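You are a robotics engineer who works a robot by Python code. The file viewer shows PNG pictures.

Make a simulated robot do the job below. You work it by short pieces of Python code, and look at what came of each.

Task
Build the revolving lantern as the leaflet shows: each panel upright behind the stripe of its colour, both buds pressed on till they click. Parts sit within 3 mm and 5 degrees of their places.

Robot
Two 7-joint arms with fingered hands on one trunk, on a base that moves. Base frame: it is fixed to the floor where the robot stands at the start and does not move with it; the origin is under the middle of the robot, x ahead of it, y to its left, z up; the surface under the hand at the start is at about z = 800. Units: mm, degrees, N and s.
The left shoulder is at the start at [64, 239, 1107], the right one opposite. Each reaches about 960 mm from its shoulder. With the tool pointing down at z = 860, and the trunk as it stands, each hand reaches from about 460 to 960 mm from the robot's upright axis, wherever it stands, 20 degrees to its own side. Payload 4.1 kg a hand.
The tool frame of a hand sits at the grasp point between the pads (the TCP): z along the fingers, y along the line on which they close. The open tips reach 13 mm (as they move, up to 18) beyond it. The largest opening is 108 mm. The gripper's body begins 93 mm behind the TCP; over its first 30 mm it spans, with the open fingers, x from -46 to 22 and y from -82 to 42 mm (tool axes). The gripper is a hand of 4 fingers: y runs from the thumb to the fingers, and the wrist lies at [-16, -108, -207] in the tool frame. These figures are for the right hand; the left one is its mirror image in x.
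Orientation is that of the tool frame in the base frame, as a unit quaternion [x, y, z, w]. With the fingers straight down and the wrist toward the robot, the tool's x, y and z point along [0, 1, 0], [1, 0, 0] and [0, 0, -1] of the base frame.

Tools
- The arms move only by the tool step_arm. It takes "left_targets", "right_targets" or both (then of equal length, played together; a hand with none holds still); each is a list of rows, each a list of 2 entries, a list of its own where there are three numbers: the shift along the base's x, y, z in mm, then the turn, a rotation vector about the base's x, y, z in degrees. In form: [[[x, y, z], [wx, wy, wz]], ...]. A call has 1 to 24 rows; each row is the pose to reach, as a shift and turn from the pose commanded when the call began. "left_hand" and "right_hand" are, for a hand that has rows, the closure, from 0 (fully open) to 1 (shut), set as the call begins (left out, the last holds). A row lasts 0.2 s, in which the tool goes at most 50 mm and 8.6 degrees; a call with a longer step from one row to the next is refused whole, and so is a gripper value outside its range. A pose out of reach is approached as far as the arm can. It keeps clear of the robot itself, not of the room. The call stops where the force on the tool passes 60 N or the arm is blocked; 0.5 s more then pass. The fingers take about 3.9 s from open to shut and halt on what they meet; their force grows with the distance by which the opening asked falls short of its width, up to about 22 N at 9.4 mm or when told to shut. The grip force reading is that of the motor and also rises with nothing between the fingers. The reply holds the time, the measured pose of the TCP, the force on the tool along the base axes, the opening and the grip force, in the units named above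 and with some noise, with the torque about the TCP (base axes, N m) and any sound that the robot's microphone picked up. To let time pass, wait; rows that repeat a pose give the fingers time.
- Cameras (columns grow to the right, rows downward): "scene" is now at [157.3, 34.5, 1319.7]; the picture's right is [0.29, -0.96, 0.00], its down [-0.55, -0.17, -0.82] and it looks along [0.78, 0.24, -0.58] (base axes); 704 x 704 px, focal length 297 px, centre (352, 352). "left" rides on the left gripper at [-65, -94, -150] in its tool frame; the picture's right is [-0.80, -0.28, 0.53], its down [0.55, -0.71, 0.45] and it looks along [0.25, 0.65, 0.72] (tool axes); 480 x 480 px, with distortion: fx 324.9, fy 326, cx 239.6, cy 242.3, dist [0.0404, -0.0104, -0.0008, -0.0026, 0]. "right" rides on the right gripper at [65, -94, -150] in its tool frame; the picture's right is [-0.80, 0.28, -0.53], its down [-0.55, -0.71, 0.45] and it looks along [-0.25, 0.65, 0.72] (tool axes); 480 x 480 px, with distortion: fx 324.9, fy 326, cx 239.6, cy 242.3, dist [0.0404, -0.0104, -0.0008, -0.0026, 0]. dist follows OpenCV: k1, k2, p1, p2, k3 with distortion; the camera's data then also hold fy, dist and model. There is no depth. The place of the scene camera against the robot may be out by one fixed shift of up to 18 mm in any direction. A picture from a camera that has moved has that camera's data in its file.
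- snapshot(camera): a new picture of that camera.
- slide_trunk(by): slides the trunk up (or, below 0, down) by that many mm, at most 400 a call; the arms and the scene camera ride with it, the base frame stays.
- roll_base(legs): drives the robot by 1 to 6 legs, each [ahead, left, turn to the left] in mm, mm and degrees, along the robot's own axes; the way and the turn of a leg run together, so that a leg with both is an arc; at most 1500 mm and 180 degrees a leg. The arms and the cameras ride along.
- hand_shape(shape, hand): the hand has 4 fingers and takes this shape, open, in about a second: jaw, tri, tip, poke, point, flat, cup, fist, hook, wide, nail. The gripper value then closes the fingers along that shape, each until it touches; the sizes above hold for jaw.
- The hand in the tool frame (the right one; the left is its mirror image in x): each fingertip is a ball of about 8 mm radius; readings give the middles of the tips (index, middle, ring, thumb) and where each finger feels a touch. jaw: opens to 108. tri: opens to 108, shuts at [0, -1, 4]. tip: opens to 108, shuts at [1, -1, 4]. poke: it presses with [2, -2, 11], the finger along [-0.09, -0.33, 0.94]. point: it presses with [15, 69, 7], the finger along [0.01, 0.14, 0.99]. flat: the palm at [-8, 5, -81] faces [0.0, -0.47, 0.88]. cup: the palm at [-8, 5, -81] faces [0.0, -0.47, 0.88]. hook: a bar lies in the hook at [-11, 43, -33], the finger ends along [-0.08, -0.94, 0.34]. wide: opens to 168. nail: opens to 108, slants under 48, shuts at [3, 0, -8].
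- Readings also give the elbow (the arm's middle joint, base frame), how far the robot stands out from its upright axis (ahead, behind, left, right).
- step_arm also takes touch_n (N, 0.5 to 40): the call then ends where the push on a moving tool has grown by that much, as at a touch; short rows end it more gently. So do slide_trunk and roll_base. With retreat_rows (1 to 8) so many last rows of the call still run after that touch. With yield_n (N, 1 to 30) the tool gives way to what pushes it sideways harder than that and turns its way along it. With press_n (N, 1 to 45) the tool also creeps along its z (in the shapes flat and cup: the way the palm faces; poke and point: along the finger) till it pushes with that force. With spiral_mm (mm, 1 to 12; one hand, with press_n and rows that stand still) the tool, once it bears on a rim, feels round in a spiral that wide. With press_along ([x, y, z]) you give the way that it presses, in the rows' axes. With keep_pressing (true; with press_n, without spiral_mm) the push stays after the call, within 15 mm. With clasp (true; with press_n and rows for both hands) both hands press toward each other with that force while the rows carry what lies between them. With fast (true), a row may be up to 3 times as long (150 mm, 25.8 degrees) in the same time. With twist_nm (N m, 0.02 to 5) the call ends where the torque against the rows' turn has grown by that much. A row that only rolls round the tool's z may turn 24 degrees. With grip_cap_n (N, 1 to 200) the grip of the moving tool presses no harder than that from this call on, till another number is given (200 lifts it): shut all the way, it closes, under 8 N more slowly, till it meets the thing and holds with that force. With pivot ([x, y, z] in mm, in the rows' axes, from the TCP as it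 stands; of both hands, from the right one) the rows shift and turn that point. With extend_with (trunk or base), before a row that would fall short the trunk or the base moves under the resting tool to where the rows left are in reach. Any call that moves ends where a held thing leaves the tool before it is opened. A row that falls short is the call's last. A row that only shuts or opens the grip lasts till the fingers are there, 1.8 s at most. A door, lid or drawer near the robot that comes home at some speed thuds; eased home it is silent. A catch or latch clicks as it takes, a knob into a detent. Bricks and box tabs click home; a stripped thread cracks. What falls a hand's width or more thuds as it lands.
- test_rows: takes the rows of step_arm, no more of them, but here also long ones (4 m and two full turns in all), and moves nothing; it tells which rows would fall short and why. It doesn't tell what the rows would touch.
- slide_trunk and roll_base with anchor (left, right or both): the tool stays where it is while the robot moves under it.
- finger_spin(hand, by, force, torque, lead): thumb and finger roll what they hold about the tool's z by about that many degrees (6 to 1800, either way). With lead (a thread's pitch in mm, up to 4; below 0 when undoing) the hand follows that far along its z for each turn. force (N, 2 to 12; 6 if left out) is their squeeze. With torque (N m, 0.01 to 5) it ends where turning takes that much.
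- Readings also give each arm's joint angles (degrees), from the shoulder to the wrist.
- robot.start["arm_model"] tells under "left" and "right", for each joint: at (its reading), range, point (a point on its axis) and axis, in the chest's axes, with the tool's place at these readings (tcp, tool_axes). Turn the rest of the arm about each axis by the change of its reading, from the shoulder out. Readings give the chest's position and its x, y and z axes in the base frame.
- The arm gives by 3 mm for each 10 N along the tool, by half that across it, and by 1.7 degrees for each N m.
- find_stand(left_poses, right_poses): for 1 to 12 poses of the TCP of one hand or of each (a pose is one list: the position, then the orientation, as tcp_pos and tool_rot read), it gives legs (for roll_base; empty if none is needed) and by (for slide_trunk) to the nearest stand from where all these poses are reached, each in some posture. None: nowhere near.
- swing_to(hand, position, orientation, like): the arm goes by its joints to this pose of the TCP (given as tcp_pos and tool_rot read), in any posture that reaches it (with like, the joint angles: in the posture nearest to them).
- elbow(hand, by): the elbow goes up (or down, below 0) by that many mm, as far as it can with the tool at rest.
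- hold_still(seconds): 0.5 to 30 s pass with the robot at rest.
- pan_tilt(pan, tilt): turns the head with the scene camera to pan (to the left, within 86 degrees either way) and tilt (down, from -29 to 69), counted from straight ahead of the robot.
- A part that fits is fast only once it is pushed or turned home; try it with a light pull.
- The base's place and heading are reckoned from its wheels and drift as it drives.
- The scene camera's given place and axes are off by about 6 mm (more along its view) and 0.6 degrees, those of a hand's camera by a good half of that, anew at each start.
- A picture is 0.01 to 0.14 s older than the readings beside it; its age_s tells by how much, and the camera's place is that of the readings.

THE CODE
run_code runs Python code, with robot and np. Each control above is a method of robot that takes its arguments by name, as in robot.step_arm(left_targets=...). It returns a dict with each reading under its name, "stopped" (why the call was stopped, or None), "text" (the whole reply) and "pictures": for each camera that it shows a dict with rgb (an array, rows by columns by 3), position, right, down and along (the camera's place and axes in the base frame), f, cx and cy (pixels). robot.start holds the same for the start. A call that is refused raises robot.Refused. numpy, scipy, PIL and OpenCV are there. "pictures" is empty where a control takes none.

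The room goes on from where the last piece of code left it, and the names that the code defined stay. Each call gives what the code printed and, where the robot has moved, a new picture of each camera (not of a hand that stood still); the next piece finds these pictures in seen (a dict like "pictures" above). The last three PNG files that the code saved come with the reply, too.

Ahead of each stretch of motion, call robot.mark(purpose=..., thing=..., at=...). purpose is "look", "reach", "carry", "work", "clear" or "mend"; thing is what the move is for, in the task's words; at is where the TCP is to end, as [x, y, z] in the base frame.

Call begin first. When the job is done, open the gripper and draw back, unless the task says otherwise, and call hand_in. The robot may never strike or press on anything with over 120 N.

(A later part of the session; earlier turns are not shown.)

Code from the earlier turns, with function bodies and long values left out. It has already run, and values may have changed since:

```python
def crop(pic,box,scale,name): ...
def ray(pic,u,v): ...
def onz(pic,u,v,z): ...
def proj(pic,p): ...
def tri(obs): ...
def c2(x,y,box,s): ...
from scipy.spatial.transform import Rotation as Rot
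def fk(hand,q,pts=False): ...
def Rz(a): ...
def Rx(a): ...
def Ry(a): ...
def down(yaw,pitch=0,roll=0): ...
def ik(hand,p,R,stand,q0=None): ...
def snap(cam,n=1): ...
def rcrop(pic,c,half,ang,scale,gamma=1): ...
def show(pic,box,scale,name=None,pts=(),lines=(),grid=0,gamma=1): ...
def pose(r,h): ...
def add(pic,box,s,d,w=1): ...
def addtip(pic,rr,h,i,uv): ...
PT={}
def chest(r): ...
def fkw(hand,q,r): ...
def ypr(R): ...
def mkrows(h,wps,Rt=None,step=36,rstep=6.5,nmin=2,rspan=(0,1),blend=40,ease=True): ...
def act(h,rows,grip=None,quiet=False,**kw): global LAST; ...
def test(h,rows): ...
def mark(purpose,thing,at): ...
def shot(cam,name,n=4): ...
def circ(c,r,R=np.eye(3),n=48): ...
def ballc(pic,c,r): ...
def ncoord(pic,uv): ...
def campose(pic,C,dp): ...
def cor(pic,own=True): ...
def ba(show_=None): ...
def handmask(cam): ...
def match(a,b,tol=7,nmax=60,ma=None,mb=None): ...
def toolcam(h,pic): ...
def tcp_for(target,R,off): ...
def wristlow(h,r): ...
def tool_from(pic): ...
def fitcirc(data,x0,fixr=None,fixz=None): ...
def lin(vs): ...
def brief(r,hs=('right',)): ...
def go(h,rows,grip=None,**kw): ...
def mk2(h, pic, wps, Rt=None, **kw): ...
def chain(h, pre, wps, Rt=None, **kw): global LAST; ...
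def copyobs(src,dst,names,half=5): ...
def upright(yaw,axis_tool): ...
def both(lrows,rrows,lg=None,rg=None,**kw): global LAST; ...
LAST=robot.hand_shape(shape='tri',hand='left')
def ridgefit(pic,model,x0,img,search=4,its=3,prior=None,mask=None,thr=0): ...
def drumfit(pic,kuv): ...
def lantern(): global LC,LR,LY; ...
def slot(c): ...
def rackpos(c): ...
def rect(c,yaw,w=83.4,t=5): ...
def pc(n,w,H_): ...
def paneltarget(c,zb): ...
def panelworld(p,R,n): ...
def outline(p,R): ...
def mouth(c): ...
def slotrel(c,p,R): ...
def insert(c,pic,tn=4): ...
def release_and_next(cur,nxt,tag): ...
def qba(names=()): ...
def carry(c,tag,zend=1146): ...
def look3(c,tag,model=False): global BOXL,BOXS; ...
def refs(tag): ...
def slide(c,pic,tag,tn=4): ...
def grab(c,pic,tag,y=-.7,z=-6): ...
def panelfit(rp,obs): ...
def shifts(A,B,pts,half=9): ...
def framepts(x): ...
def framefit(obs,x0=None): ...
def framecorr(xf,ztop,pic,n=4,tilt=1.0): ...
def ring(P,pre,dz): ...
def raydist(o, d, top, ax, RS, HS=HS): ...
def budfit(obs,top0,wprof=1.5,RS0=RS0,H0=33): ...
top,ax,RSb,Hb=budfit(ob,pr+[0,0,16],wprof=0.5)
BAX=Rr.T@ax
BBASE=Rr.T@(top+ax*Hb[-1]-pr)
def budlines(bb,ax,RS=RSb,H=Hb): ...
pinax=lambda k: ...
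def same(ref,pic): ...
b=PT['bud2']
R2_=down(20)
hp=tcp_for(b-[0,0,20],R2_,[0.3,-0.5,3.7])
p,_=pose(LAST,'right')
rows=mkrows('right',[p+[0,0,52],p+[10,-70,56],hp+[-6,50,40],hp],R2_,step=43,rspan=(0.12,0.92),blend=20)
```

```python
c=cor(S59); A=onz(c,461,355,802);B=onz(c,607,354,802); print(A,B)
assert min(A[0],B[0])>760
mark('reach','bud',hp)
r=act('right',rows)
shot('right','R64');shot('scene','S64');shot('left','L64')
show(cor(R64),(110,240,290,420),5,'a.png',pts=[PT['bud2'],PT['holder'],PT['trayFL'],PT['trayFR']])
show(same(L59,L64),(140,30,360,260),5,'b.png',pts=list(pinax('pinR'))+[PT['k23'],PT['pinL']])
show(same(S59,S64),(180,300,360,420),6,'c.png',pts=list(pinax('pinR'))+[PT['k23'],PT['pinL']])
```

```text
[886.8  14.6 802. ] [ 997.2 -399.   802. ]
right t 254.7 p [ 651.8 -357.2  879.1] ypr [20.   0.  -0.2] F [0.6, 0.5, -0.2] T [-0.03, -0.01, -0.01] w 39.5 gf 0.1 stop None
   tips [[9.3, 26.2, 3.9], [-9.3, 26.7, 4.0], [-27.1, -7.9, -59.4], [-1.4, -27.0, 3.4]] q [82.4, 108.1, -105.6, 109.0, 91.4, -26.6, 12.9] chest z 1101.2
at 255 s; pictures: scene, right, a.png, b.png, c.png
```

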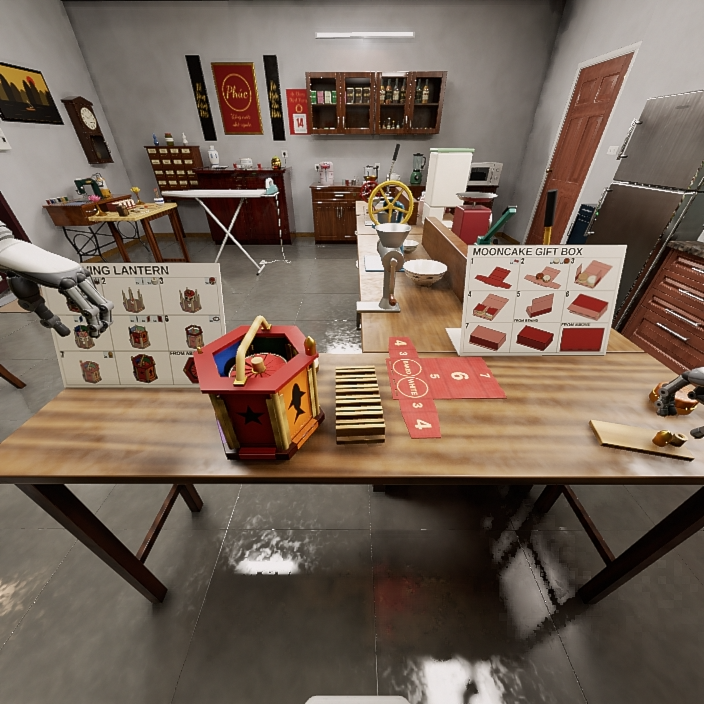

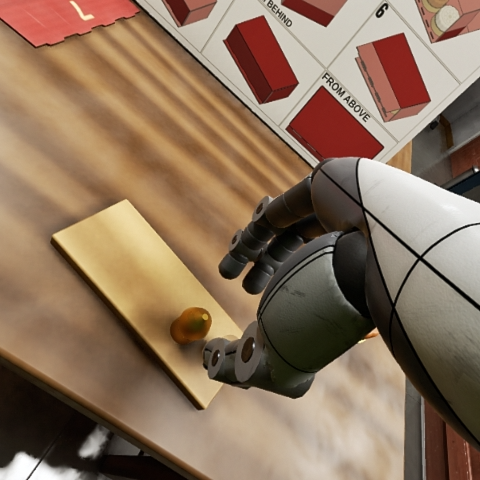

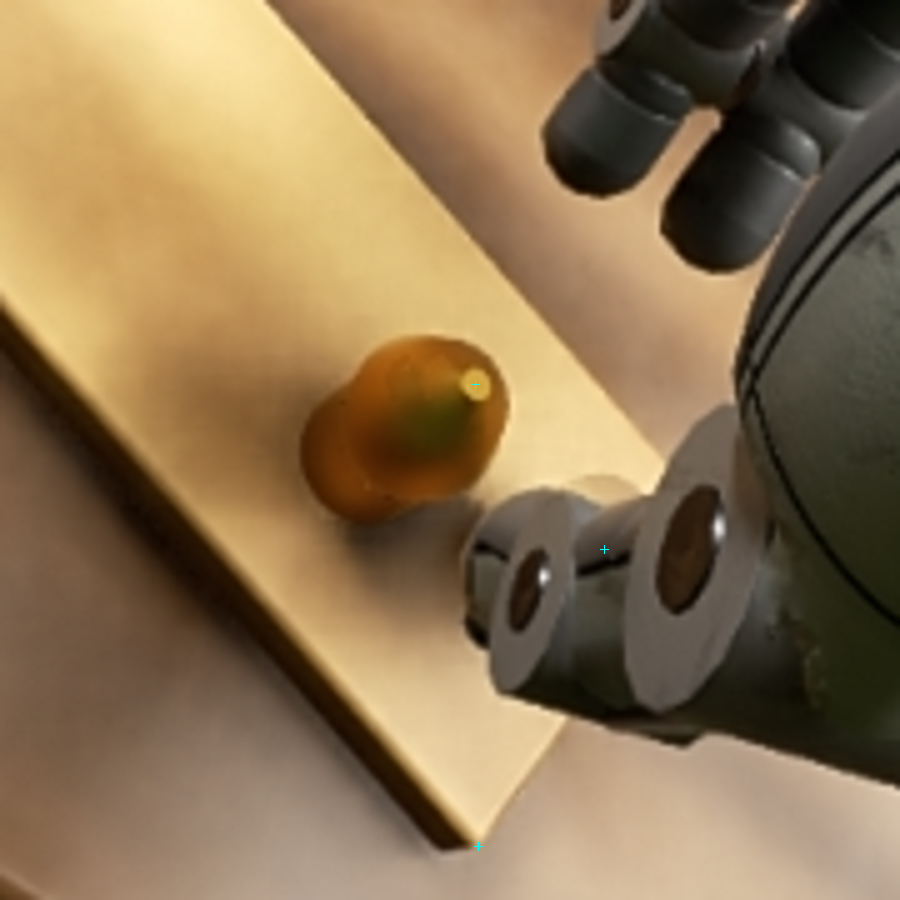

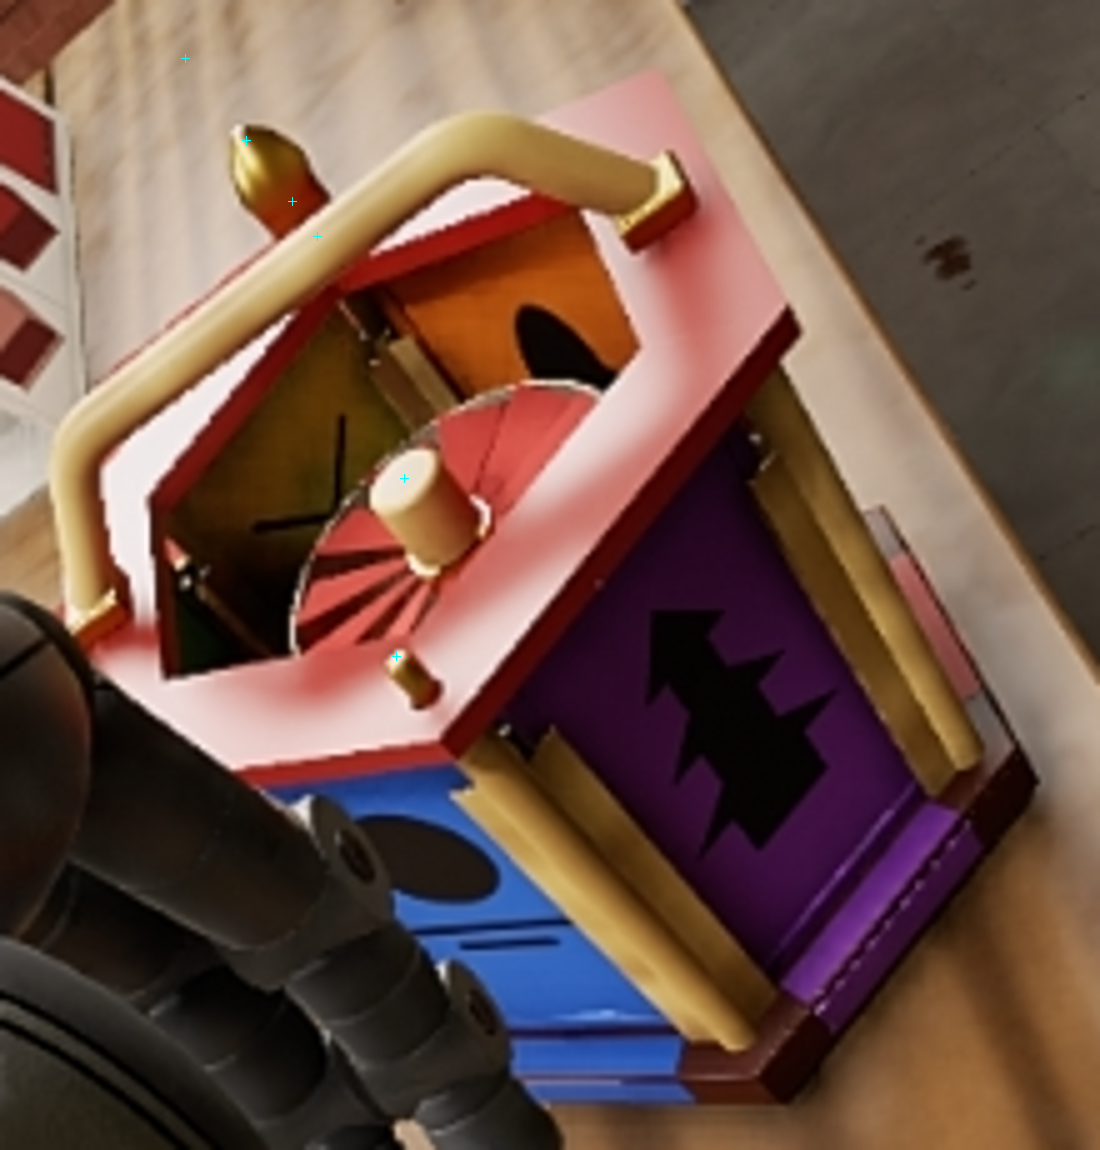

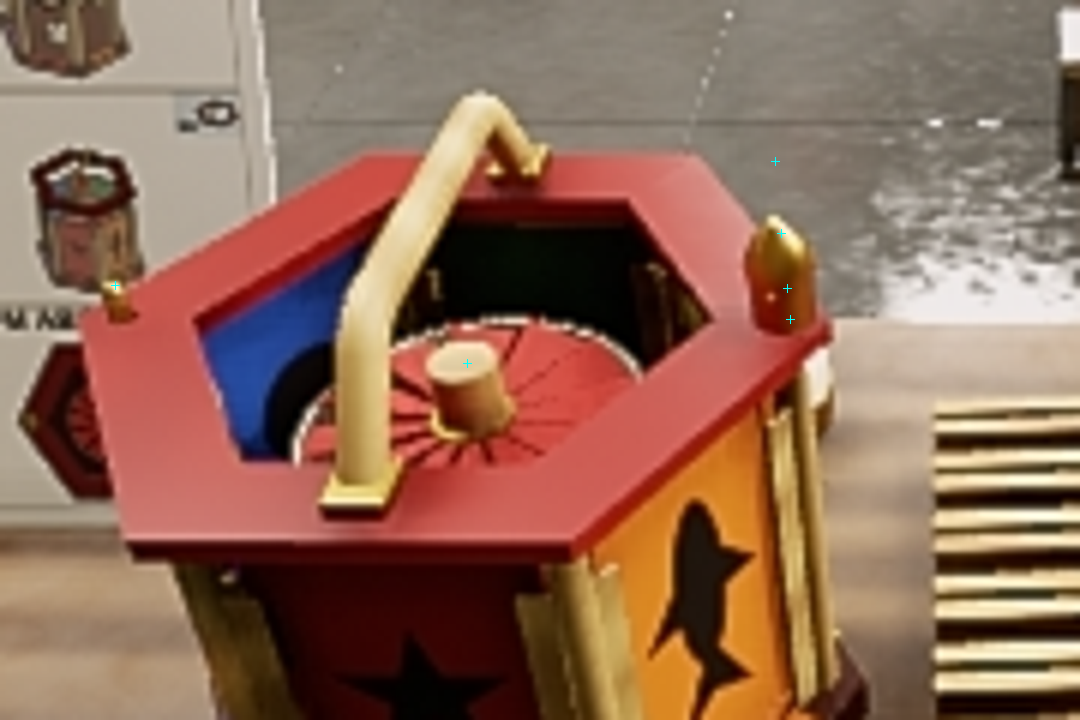

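```python
Rt=upright(20,BAX); tp=tcp_for(PT['bud2'],Rt,[0.7,1.7,-17.0]); print(tp)
mark('reach','bud',tp)
r=act('right',mk2('right',R64,[tp+[0,0,32],tp],Rt,step=13,blend=8,rspan=(0,0.5)))
shot('right','R65')
pr,Rr=tool_from(R65); print(pr,Rr.T@(PT['bud2']-pr))
show(cor(R65),(150,220,330,400),5,'a.png',pts=[PT['bud2'],pr+Rr@np.array([0.7,1.7,-17.0])])
```

```text
[ 650.8 -353.3  830.7]
right t 256.9 p [ 649.9 -352.3  832.4] ypr [20.1 -4.3  1.7] F [-0.9, -0.6, -0.7] T [0.04, 0.0, 0.0] w 39.5 gf 0.1 stop None
   tips [[9.3, 26.2, 3.9], [-9.3, 26.7, 4.0], [-27.1, -7.9, -59.4], [-1.4, -27.0, 3.4]] q [82.2, 105.9, -116.1, 109.0, 81.8, -11.9, 21.3] chest z 1101.1
[ 649.6 -352.1  832.6] [ -1.    2.3 -15.1]
at 257 s; pictures: scene, right, a.png
```

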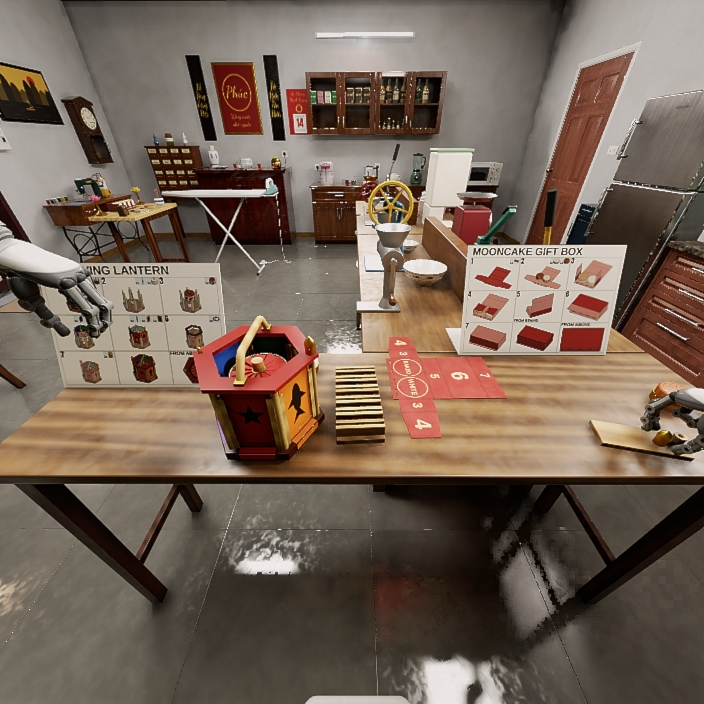

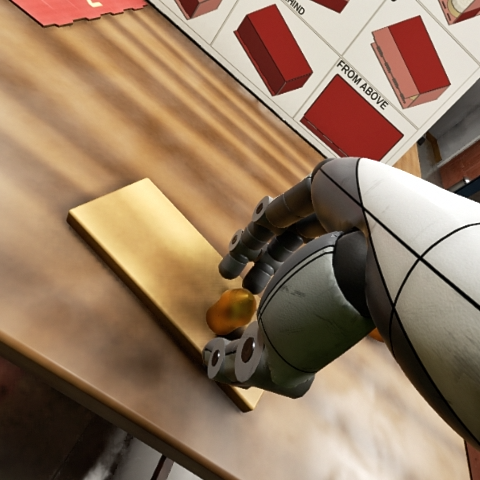

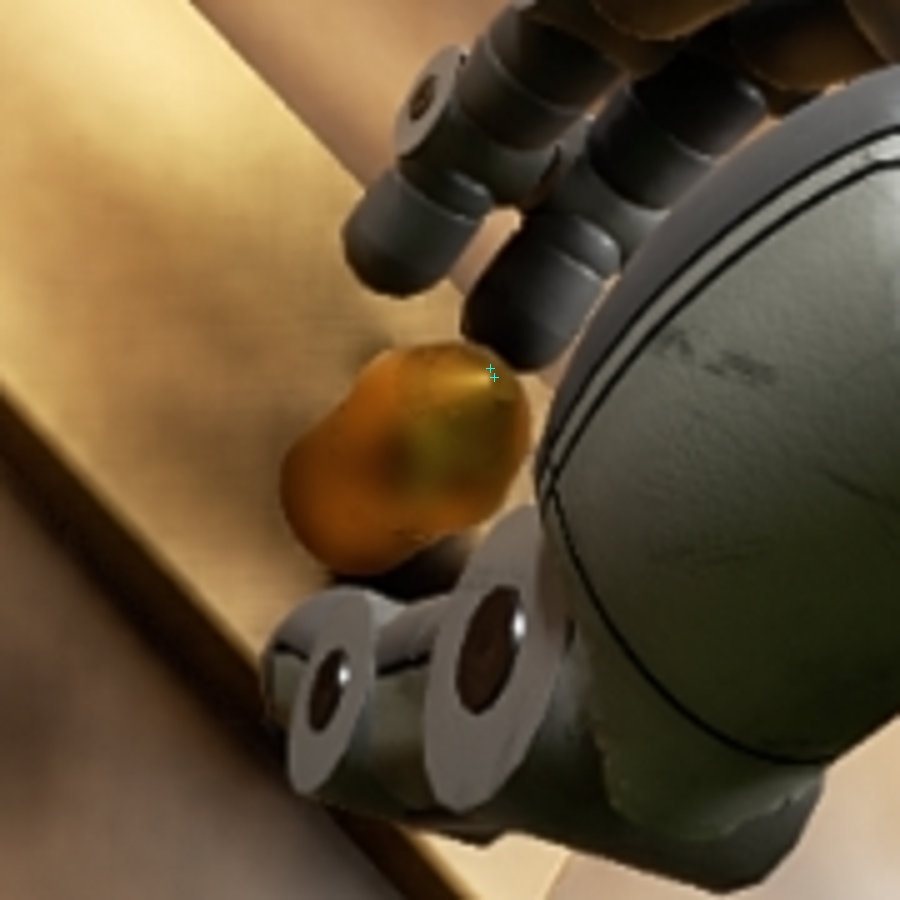

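```python
d=(tp-pr)*0.9
r=act('right',lin([d]*6),grip=1.0,grip_cap_n=16)
shot('right','R66')
show(cor(R66),(170,240,330,400),6,'a.png')
Rt=upright(70,BAX); tp=tcp_for(PT['pinL']+[0,0,10],Rt,BBASE)
p,_=pose(LAST,'right')
rows=mkrows('right',[p+[0,0,50],[600,0,1040],[550,300,1085],[520,450,1085],tp+[0,0,55],tp],Rt,step=48,rspan=(0.08,0.85),blend=25)
print(len(rows)); print(np.round(np.array([x[0] for x in rows])+p))
for yaw in (55,62,70):
    Rt_=upright(yaw,BAX); t_=tcp_for(PT['pinL']+[0,0,-12],Rt_,BBASE)
    rr=mkrows('right',[p+[0,0,50],[600,0,1040],[550,300,1085],[520,450,1085],t_+[0,0,77],t_],Rt_,step=70,rspan=(0.08,0.85),blend=25)
    print(yaw,robot.test_rows(right_targets=rr)['text'])
```

```text
right t 258.6 p [ 651.1 -351.8  830.4] ypr [20.1 -4.3  1.7] F [-0.1, 0.4, 0.5] T [-0.01, 0.02, 0.0] w 15.1 gf 11.1 stop None
   tips [[10.2, 12.2, 4.3], [-9.4, 13.6, 4.0], [-27.2, -8.1, -60.7], [0.7, -17.8, 2.6]] q [82.1, 105.7, -116.1, 108.5, 82.5, -11.6, 20.7] chest z 1101.1
    left_mean force : [0.02, -0.01, 0.16]
    right_mean force : [-0.05, 0.17, 0.25]
    right_touch : [[5.6, 7.7, 3.0], [-6.1, 7.7, 2.9], None, [-1.6, -11.9, 1.8]]
24
[[ 651. -352.  849.]
 [ 650. -341.  883.]
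 [ 644. -301.  903.]
 [ 638. -260.  922.]
 [ 632. -218.  941.]
 [ 626. -177.  960.]
 [ 620. -135.  979.]
 [ 614.  -94.  997.]
 [ 608.  -52. 1016.]
 [ 602.  -11. 1035.]
 [ 594.   33. 1045.]
 [ 587.   78. 1052.]
 [ 580.  123. 1058.]
 [ 572.  167. 1065.]
 [ 565.  212. 1072.]
 [ 557.  257. 1079.]
 [ 549.  302. 1084.]
 [ 541.  347. 1085.]
 [ 532.  392. 1085.]
 [ 523.  437. 1085.]
 [ 512.  482. 1083.]
 [ 501.  525. 1076.]
 [ 499.  535. 1043.]
 [ 499.  535. 1024.]]
55 every row is in reach
right fingertips at the last pose, as now bent (base frame): [[498.0, 550.0, 999.0], [515.0, 539.0, 999.0], [516.0, 506.0, 1061.0], [490.0, 520.0, 998.0]]
62 every row is in reach
right fingertips at the last pose, as now bent (base frame): [[497.0, 549.0, 999.0], [514.0, 541.0, 999.0], [519.0, 509.0, 1061.0], [492.0, 519.0, 998.0]]
70 every row is in reach
right fingertips at the last pose, as now bent (base frame): [[495.0, 549.0, 999.0], [513.0, 543.0, 999.0], [522.0, 512.0, 1061.0], [494.0, 518.0, 998.0]]
at 259 s; pictures: scene, right, a.png
```

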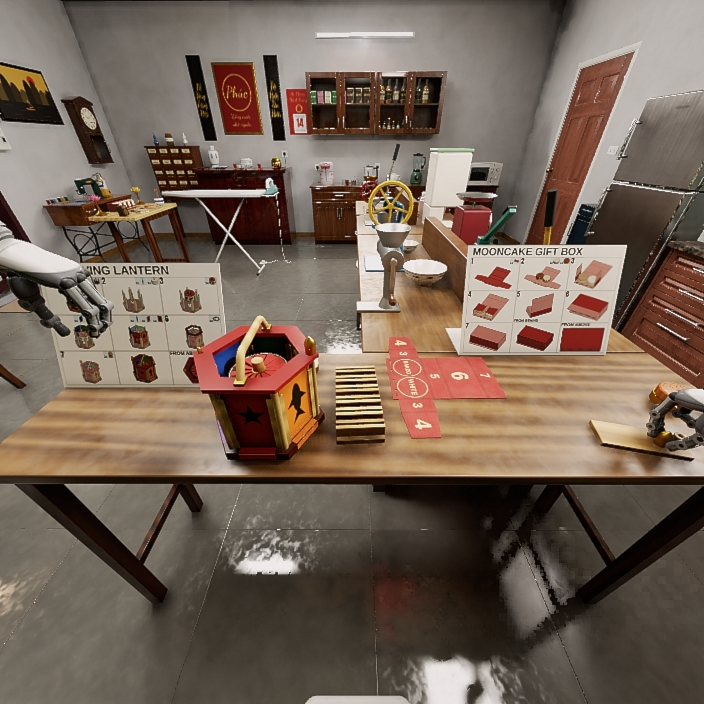

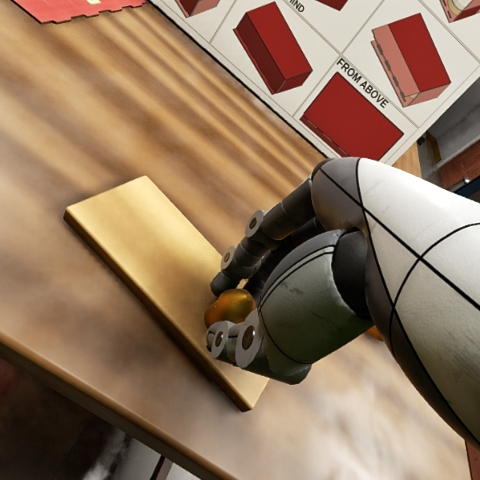

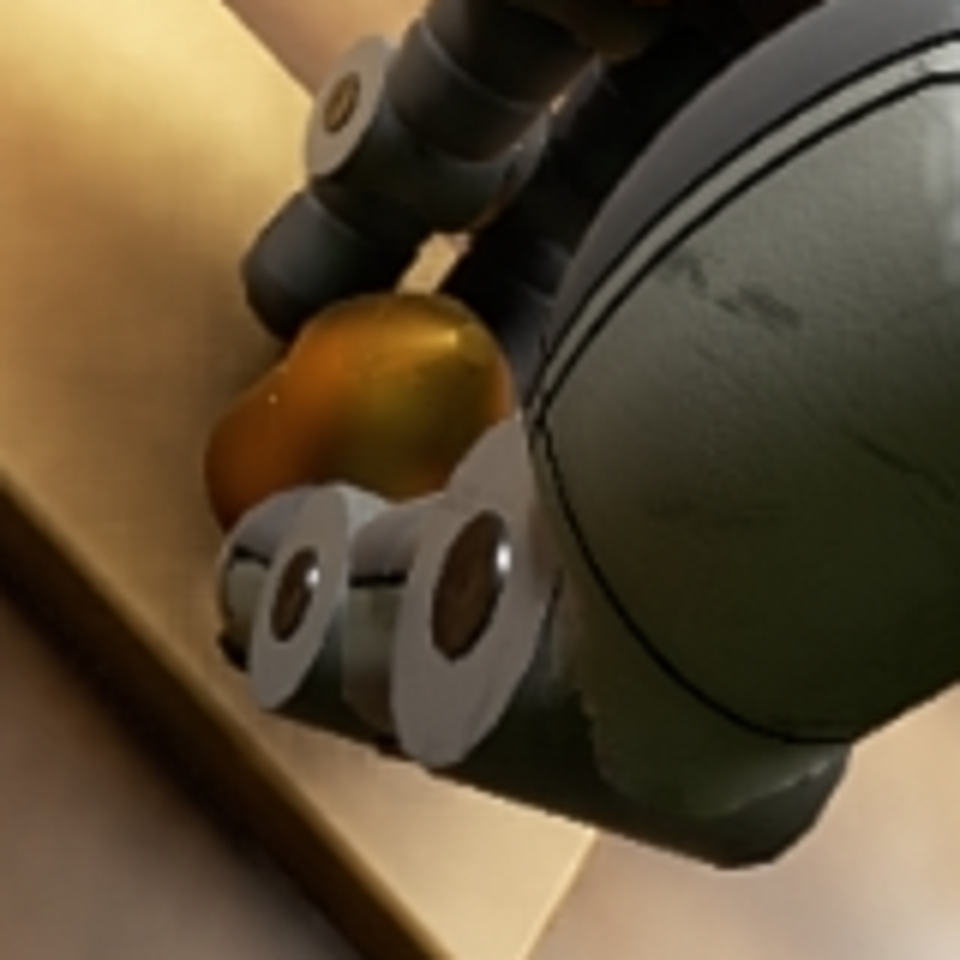

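```python
Rt=upright(60,BAX); tp=tcp_for(PT['pinL']+[0,0,11],Rt,BBASE+[0,-1.5,0])
p,_=pose(LAST,'right')
rows=mkrows('right',[p+[0,0,50],[600,0,1030],[550,300,1085],[520,450,1085],tp+[0,0,52],tp],Rt,step=48,rspan=(0.08,0.85),blend=25)
print(len(rows))
mark('carry','bud',tp)
r=go('right',rows)
shot('left','L67');shot('right','R67');shot('scene','S67')
show(same(L59,L67),(175,105,255,185),12,'a.png',pts=list(pinax('pinL')))
show(cor(R67),(170,260,290,380),8,'b.png',pts=list(pinax('pinL')),lines=[circ(PT['pinL']-[0,0,12],4)],gamma=0.8)
show(same(S59,S67),(175,315,220,360),20,'c.png',pts=list(pinax('pinL')))
```

```text
23
right t 264.4 p [ 500.8  534.6 1025.1] ypr [59.6 -4.7  2. ] F [-0.5, 0.1, 0.4] T [0.02, 0.0, -0.02] w 12.8 gf 16.0 stop None
   tips [[10.2, 12.2, 4.3], [-9.4, 13.6, 4.0], [-27.2, -3.8, -71.3], [-0.4, -15.2, 3.0]] q [114.4, 15.3, -90.7, 84.8, 78.7, -44.8, 61.7] chest z 1100.6
    right_touch : [[6.9, 8.2, 2.2], [-6.3, 7.2, 3.3], None, [-1.1, -9.9, 1.9]]
at 264 s; pictures: scene, right, a.png, b.png, c.png
```

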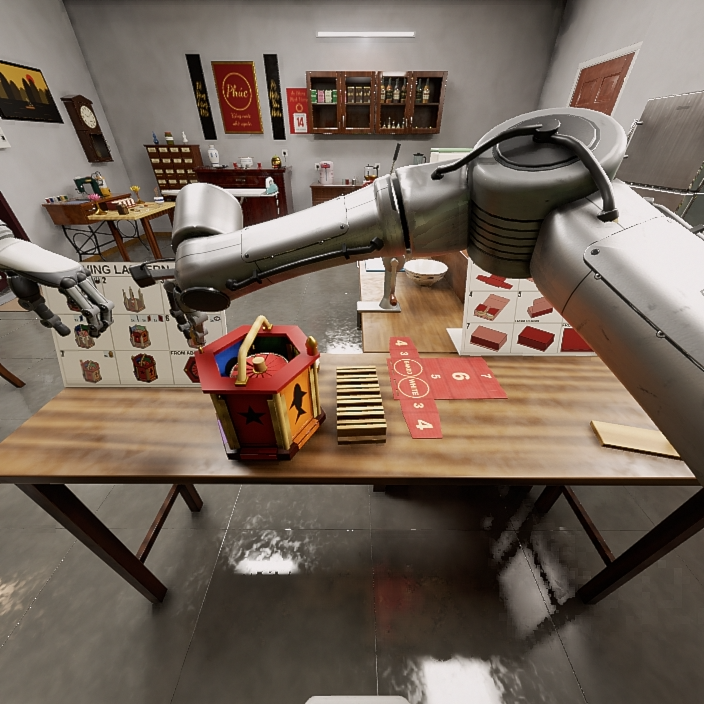

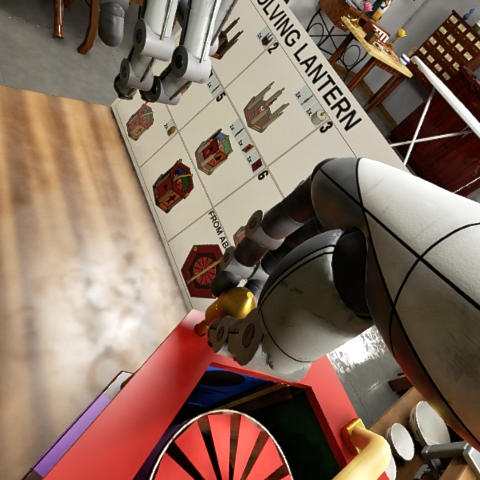

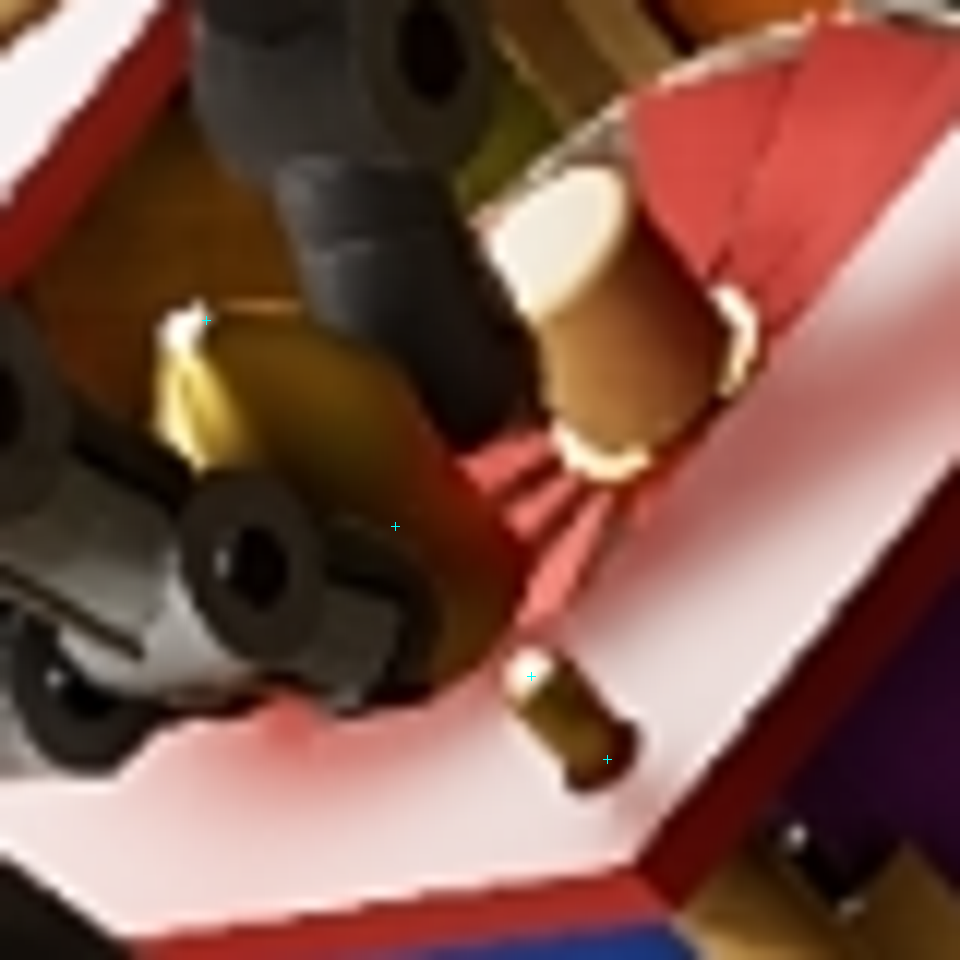

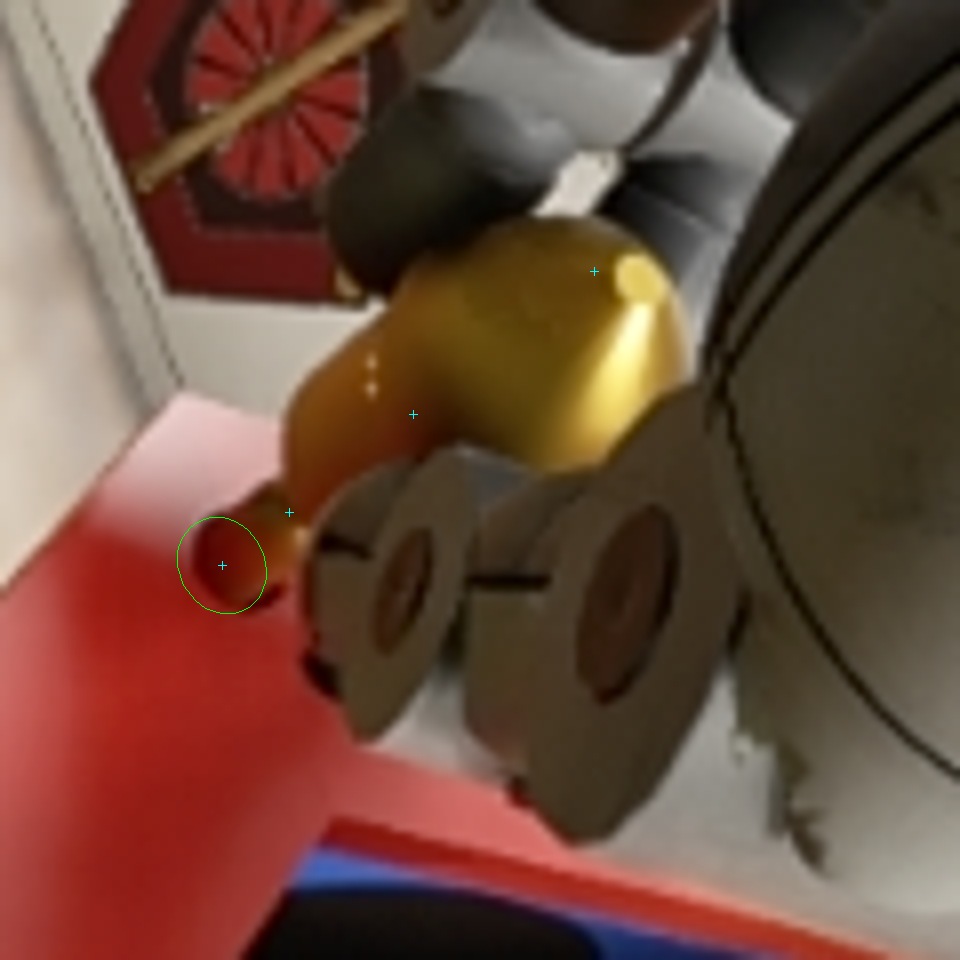

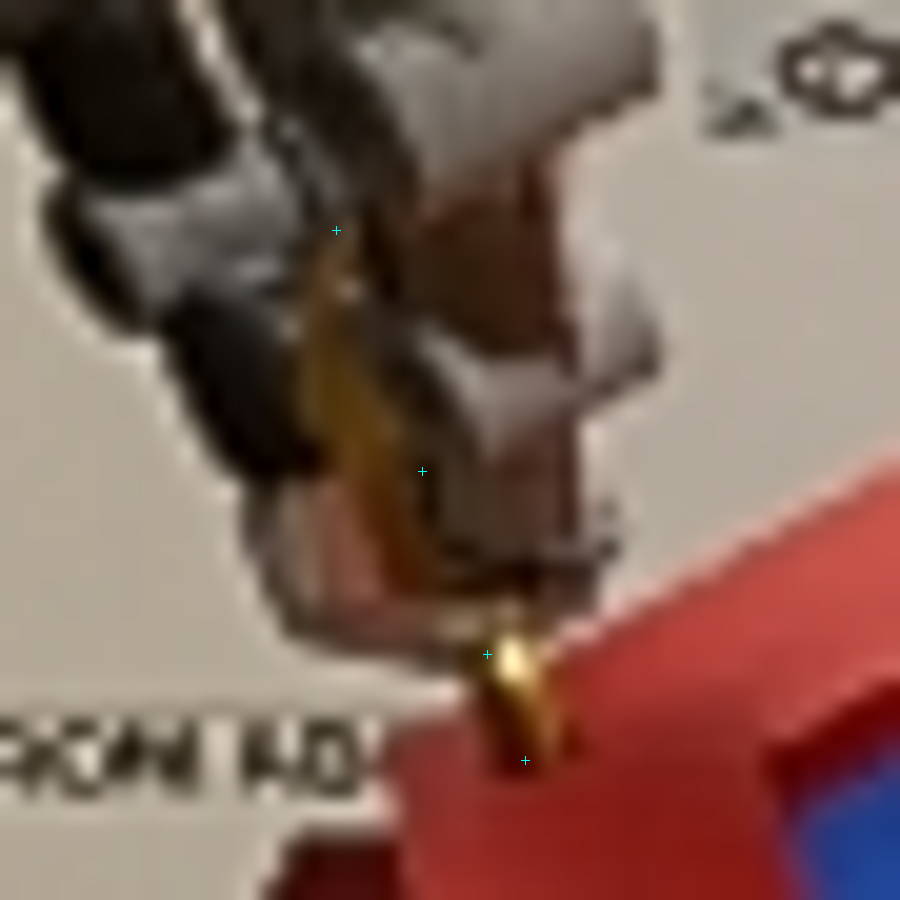

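```python
show(cor(R67),(80,280,400,480),3.6,'a.png',pts=[PT[k] for k in ('toL','tiL','tiBR','purB')]+[PT['pinL']-[0,0,12.3]])
show(cor(L67),(140,30,360,260),5,'b.png',pts=[PT[k] for k in ('toL','tiBR','purB','k23','pinL')])
```

```text
at 264 s; pictures: a.png, b.png
```

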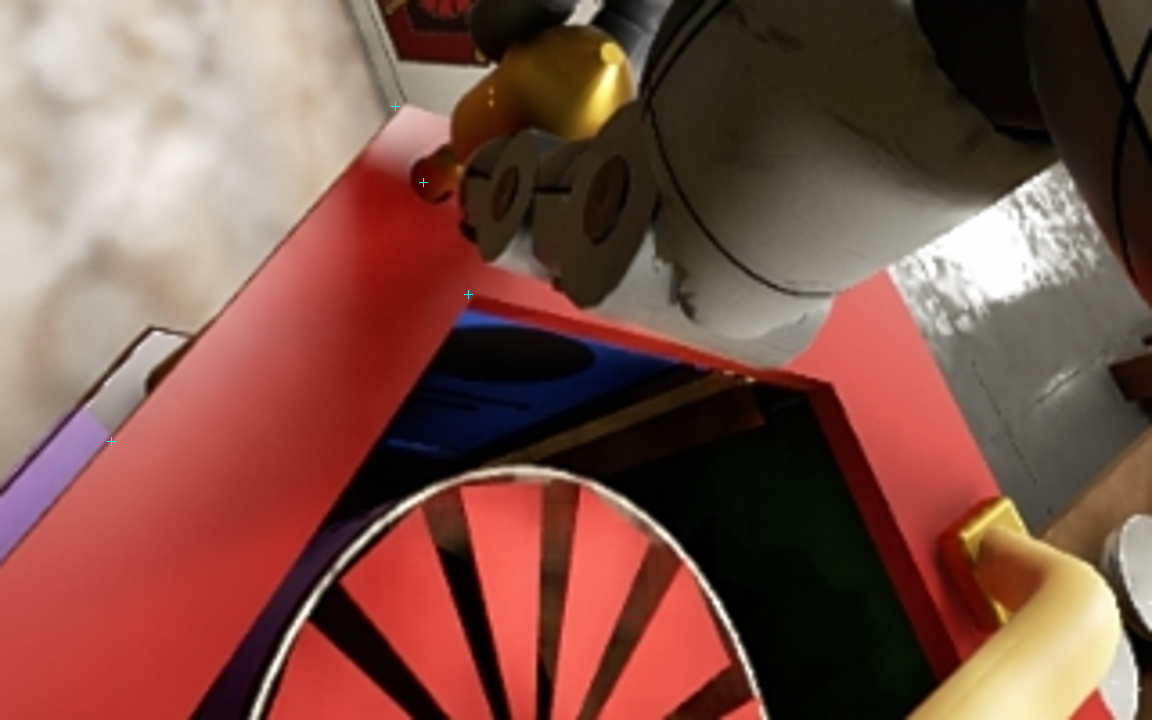

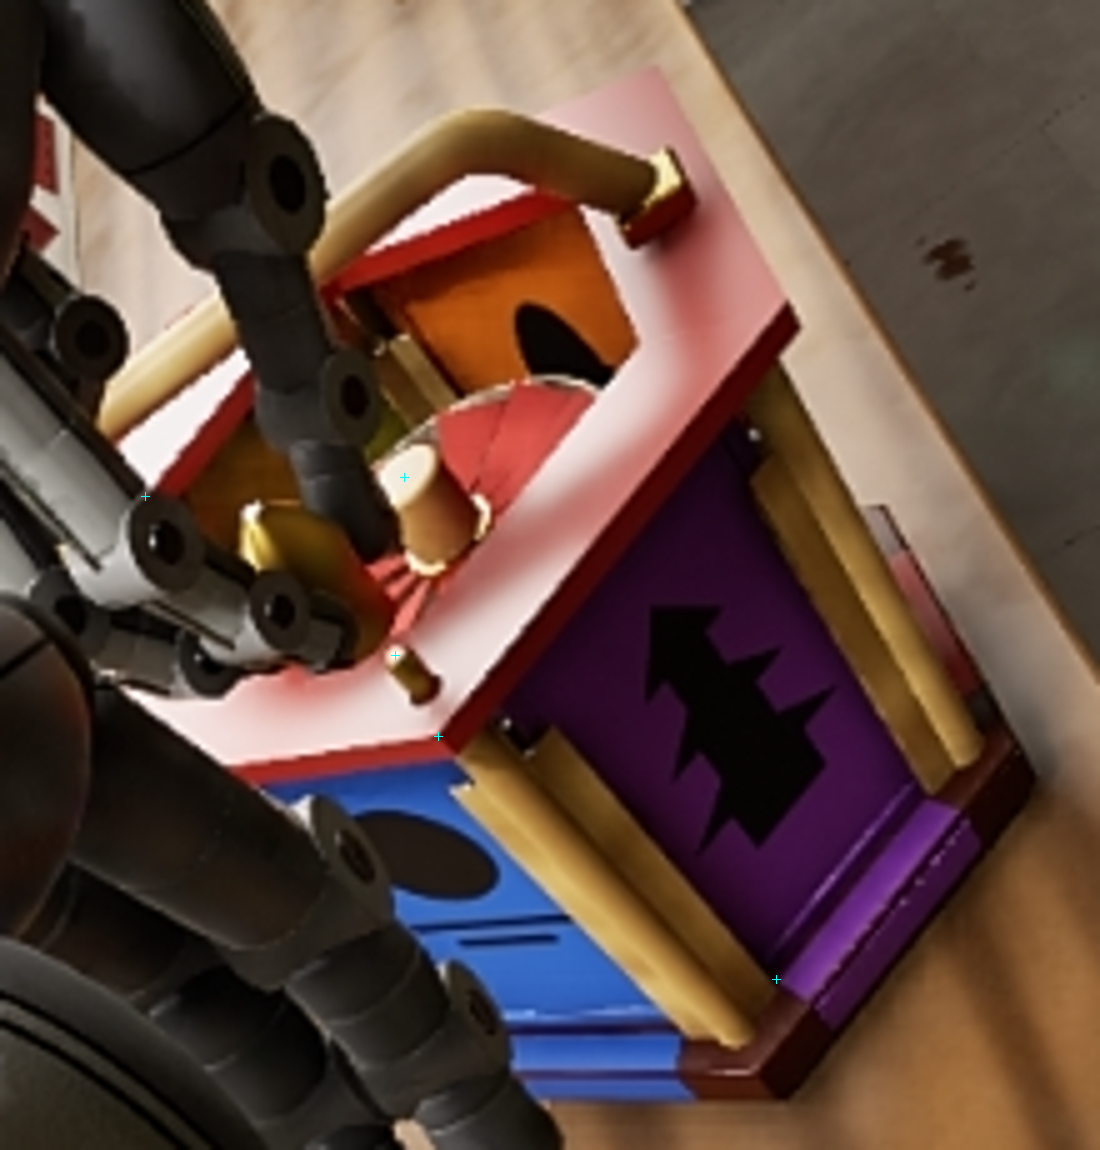

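```python
add(R67,(80,280),3.6,{'toL':(404,104),'tiL':(471,295),'tiBL':(832,384)})
add(L67,(175,105),12,{'pinL':(530,673),'toL':(634,862),'k23':(556,240)})
add(S67,(175,315),20,{'pinL':(500,655)})
add(R67,(170,260),8,{'pinLb':(235,562)}); add(L67,(175,105),12,{'pinLb':(600,755)}); add(R59,(20,60),3.2,{'pinLb':(246,121)})
qba(['pinL','pinLb','toL','tiL','tiBL'])
ob=[(L67,(175,105),12,(186,326),[(250,303),(158,400),(170,440),(465,470),(500,512),(524,550),(520,605),(490,655),(440,695),(400,710)]),
    (R67,(170,260),8,(637,278),[(687,350),(670,275),(620,225),(560,215),(500,222),(420,258),(385,305),(340,345),(300,388),(282,440),(287,495)]),
    (S67,(175,315),20,None,[(298,380),(325,460),(360,530),(385,580)])]
top,ax,RS2,H2=budfit(ob,PT['pinL']+[1,0,46],wprof=1.0,RS0=RSb,H0=35.5)
bb=top+ax*H2[-1]; print('base-pin',bb-PT['pinL'],'top-pin',top-PT['pinL'])
show(cor(L67),(175,105,255,185),12,'a.png',pts=list(pinax('pinL'))+[bb,top],lines=[circ(bb,11)])
show(cor(R67),(170,260,290,380),8,'b.png',pts=list(pinax('pinL'))+[bb,top],lines=[circ(bb,11)],gamma=0.8)
```

```text
L67 [0.04, -0.0, -0.01, 0.02, -0.01, 0.03]
  S67 [0.01, 0.01, 0.03, 0.01, -0.01, -0.0]
pinL [499.1 534.9 996.9] [0.5 0.4 0.2 0.4 0.6 0.2 0.5 0.2 0.3 0.4 0.3 0.2 0.2 0.2 0.1 0.9 0.4 0.2
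 0.2 0.1 0.2 0.1 0.1 0.3 0.3 0.2 0.2 0.2 0.2 0.1 0.1 0.2 0.4 0.1 0.3 0.3
 0.3 0.3 0.1]
pinLb [499.3 535.2 985.5] [0.3 0.3 0.2]
toL [495.9 549.6 985.2] [0.3 0.2 0.5 0.4]
tiL [504.8 514.9 984.4] [0.4 0.5 0.2]
tiBL [581.7 491.3 986.5] [0.4 0.3]
lantern [524.2 434.7   0. ] yaw 14.09 R 103.38
top [ 501.5  534.7 1042. ] base [ 503.7  534.6 1006.7] tilt xy deg [ 3.6 -0.1] R [ 2.   4.7  7.5  9.6 11.2 10.3 10.3 10.8] H 35.3 res [-0.2 -0.3 -0.2 -0.4 -1.   0.1 -0.  -0.2 -0.1  0.  -0.  -0.2 -0.2 -0.1
  0.2  0.2  0.5  0.   0.1 -0.2 -0.   0.1 -0.1  0.   0.1  0.   0.3  0.1
 -0.2]
base-pin [ 4.6 -0.3  9.8] top-pin [ 2.4 -0.3 45. ]
at 264 s; pictures: a.png, b.png
```

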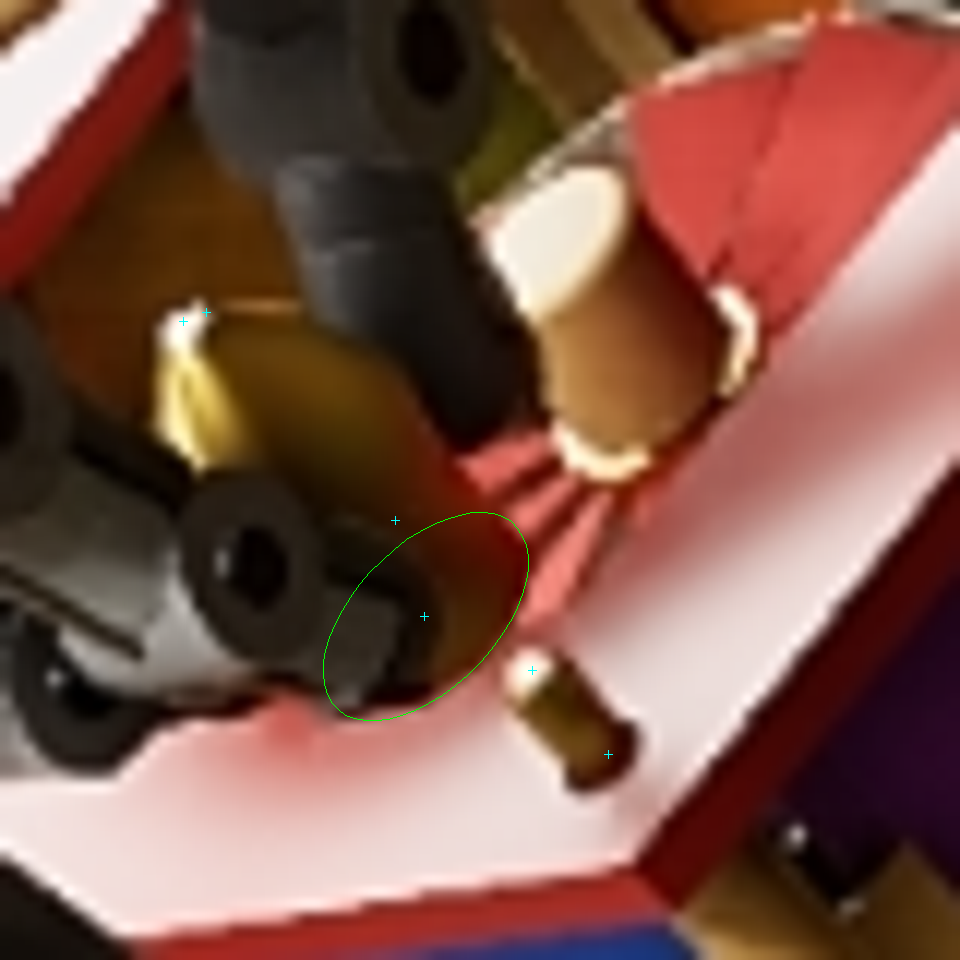

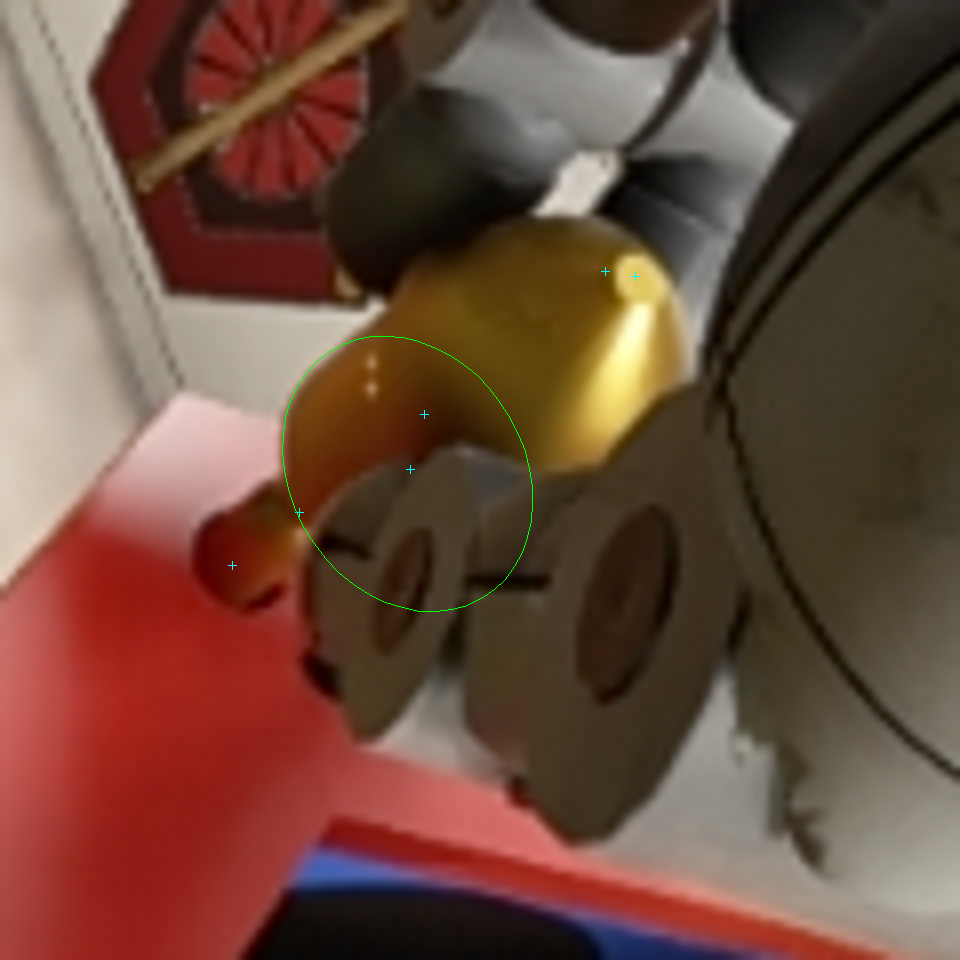

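```python
pr,Rr=tool_from(R67)
ax_=np.array([np.radians(3.0),0,-1]);ax_/=np.linalg.norm(ax_); bb_=top+ax_*35.3
Rc=Rot.align_vectors([[0,0,-1]],[ax_])[0]; rv=Rc.as_rotvec(degrees=True)
pn=PT['pinL']+[0.1,0.1,3.0]+Rc.apply(pr-bb_); print(pn-pr,rv)
mark('carry','bud',pn)
r=act('right',[[((pn-pr)*f).tolist(),(rv*f).tolist()] for f in (0.4,0.8,1)])
shot('left','L68');shot('right','R68')
show(same(L67,L68),(175,105,255,185),12,'a.png',pts=list(pinax('pinL')),lines=[circ(PT['pinL']+[0,0,3],11)])
show(cor(R68),(170,260,290,380),8,'b.png',pts=list(pinax('pinL')),lines=[circ(PT['pinL']+[0,0,3],11)],gamma=0.8)
```

```text
[-3.2  0.4 -6.7] [0. 3. 0.]
right t 266.3 p [ 497.3  534.  1018.8] ypr [59.5 -3.1  4.4] F [-0.2, 0.8, -0.5] T [-0.02, -0.03, 0.03] w 12.8 gf 16.1 stop None
   tips [[10.2, 12.2, 4.3], [-9.4, 13.6, 4.0], [-27.2, -3.8, -71.3], [-0.4, -15.2, 3.0]] q [113.4, 14.8, -89.6, 83.6, 81.9, -45.1, 59.6] chest z 1100.6
    right_touch : [[7.7, 8.3, 3.7], [-4.9, 7.4, 2.5], None, [-1.0, -10.4, 1.6]]
at 266 s; pictures: scene, right, a.png, b.png
```

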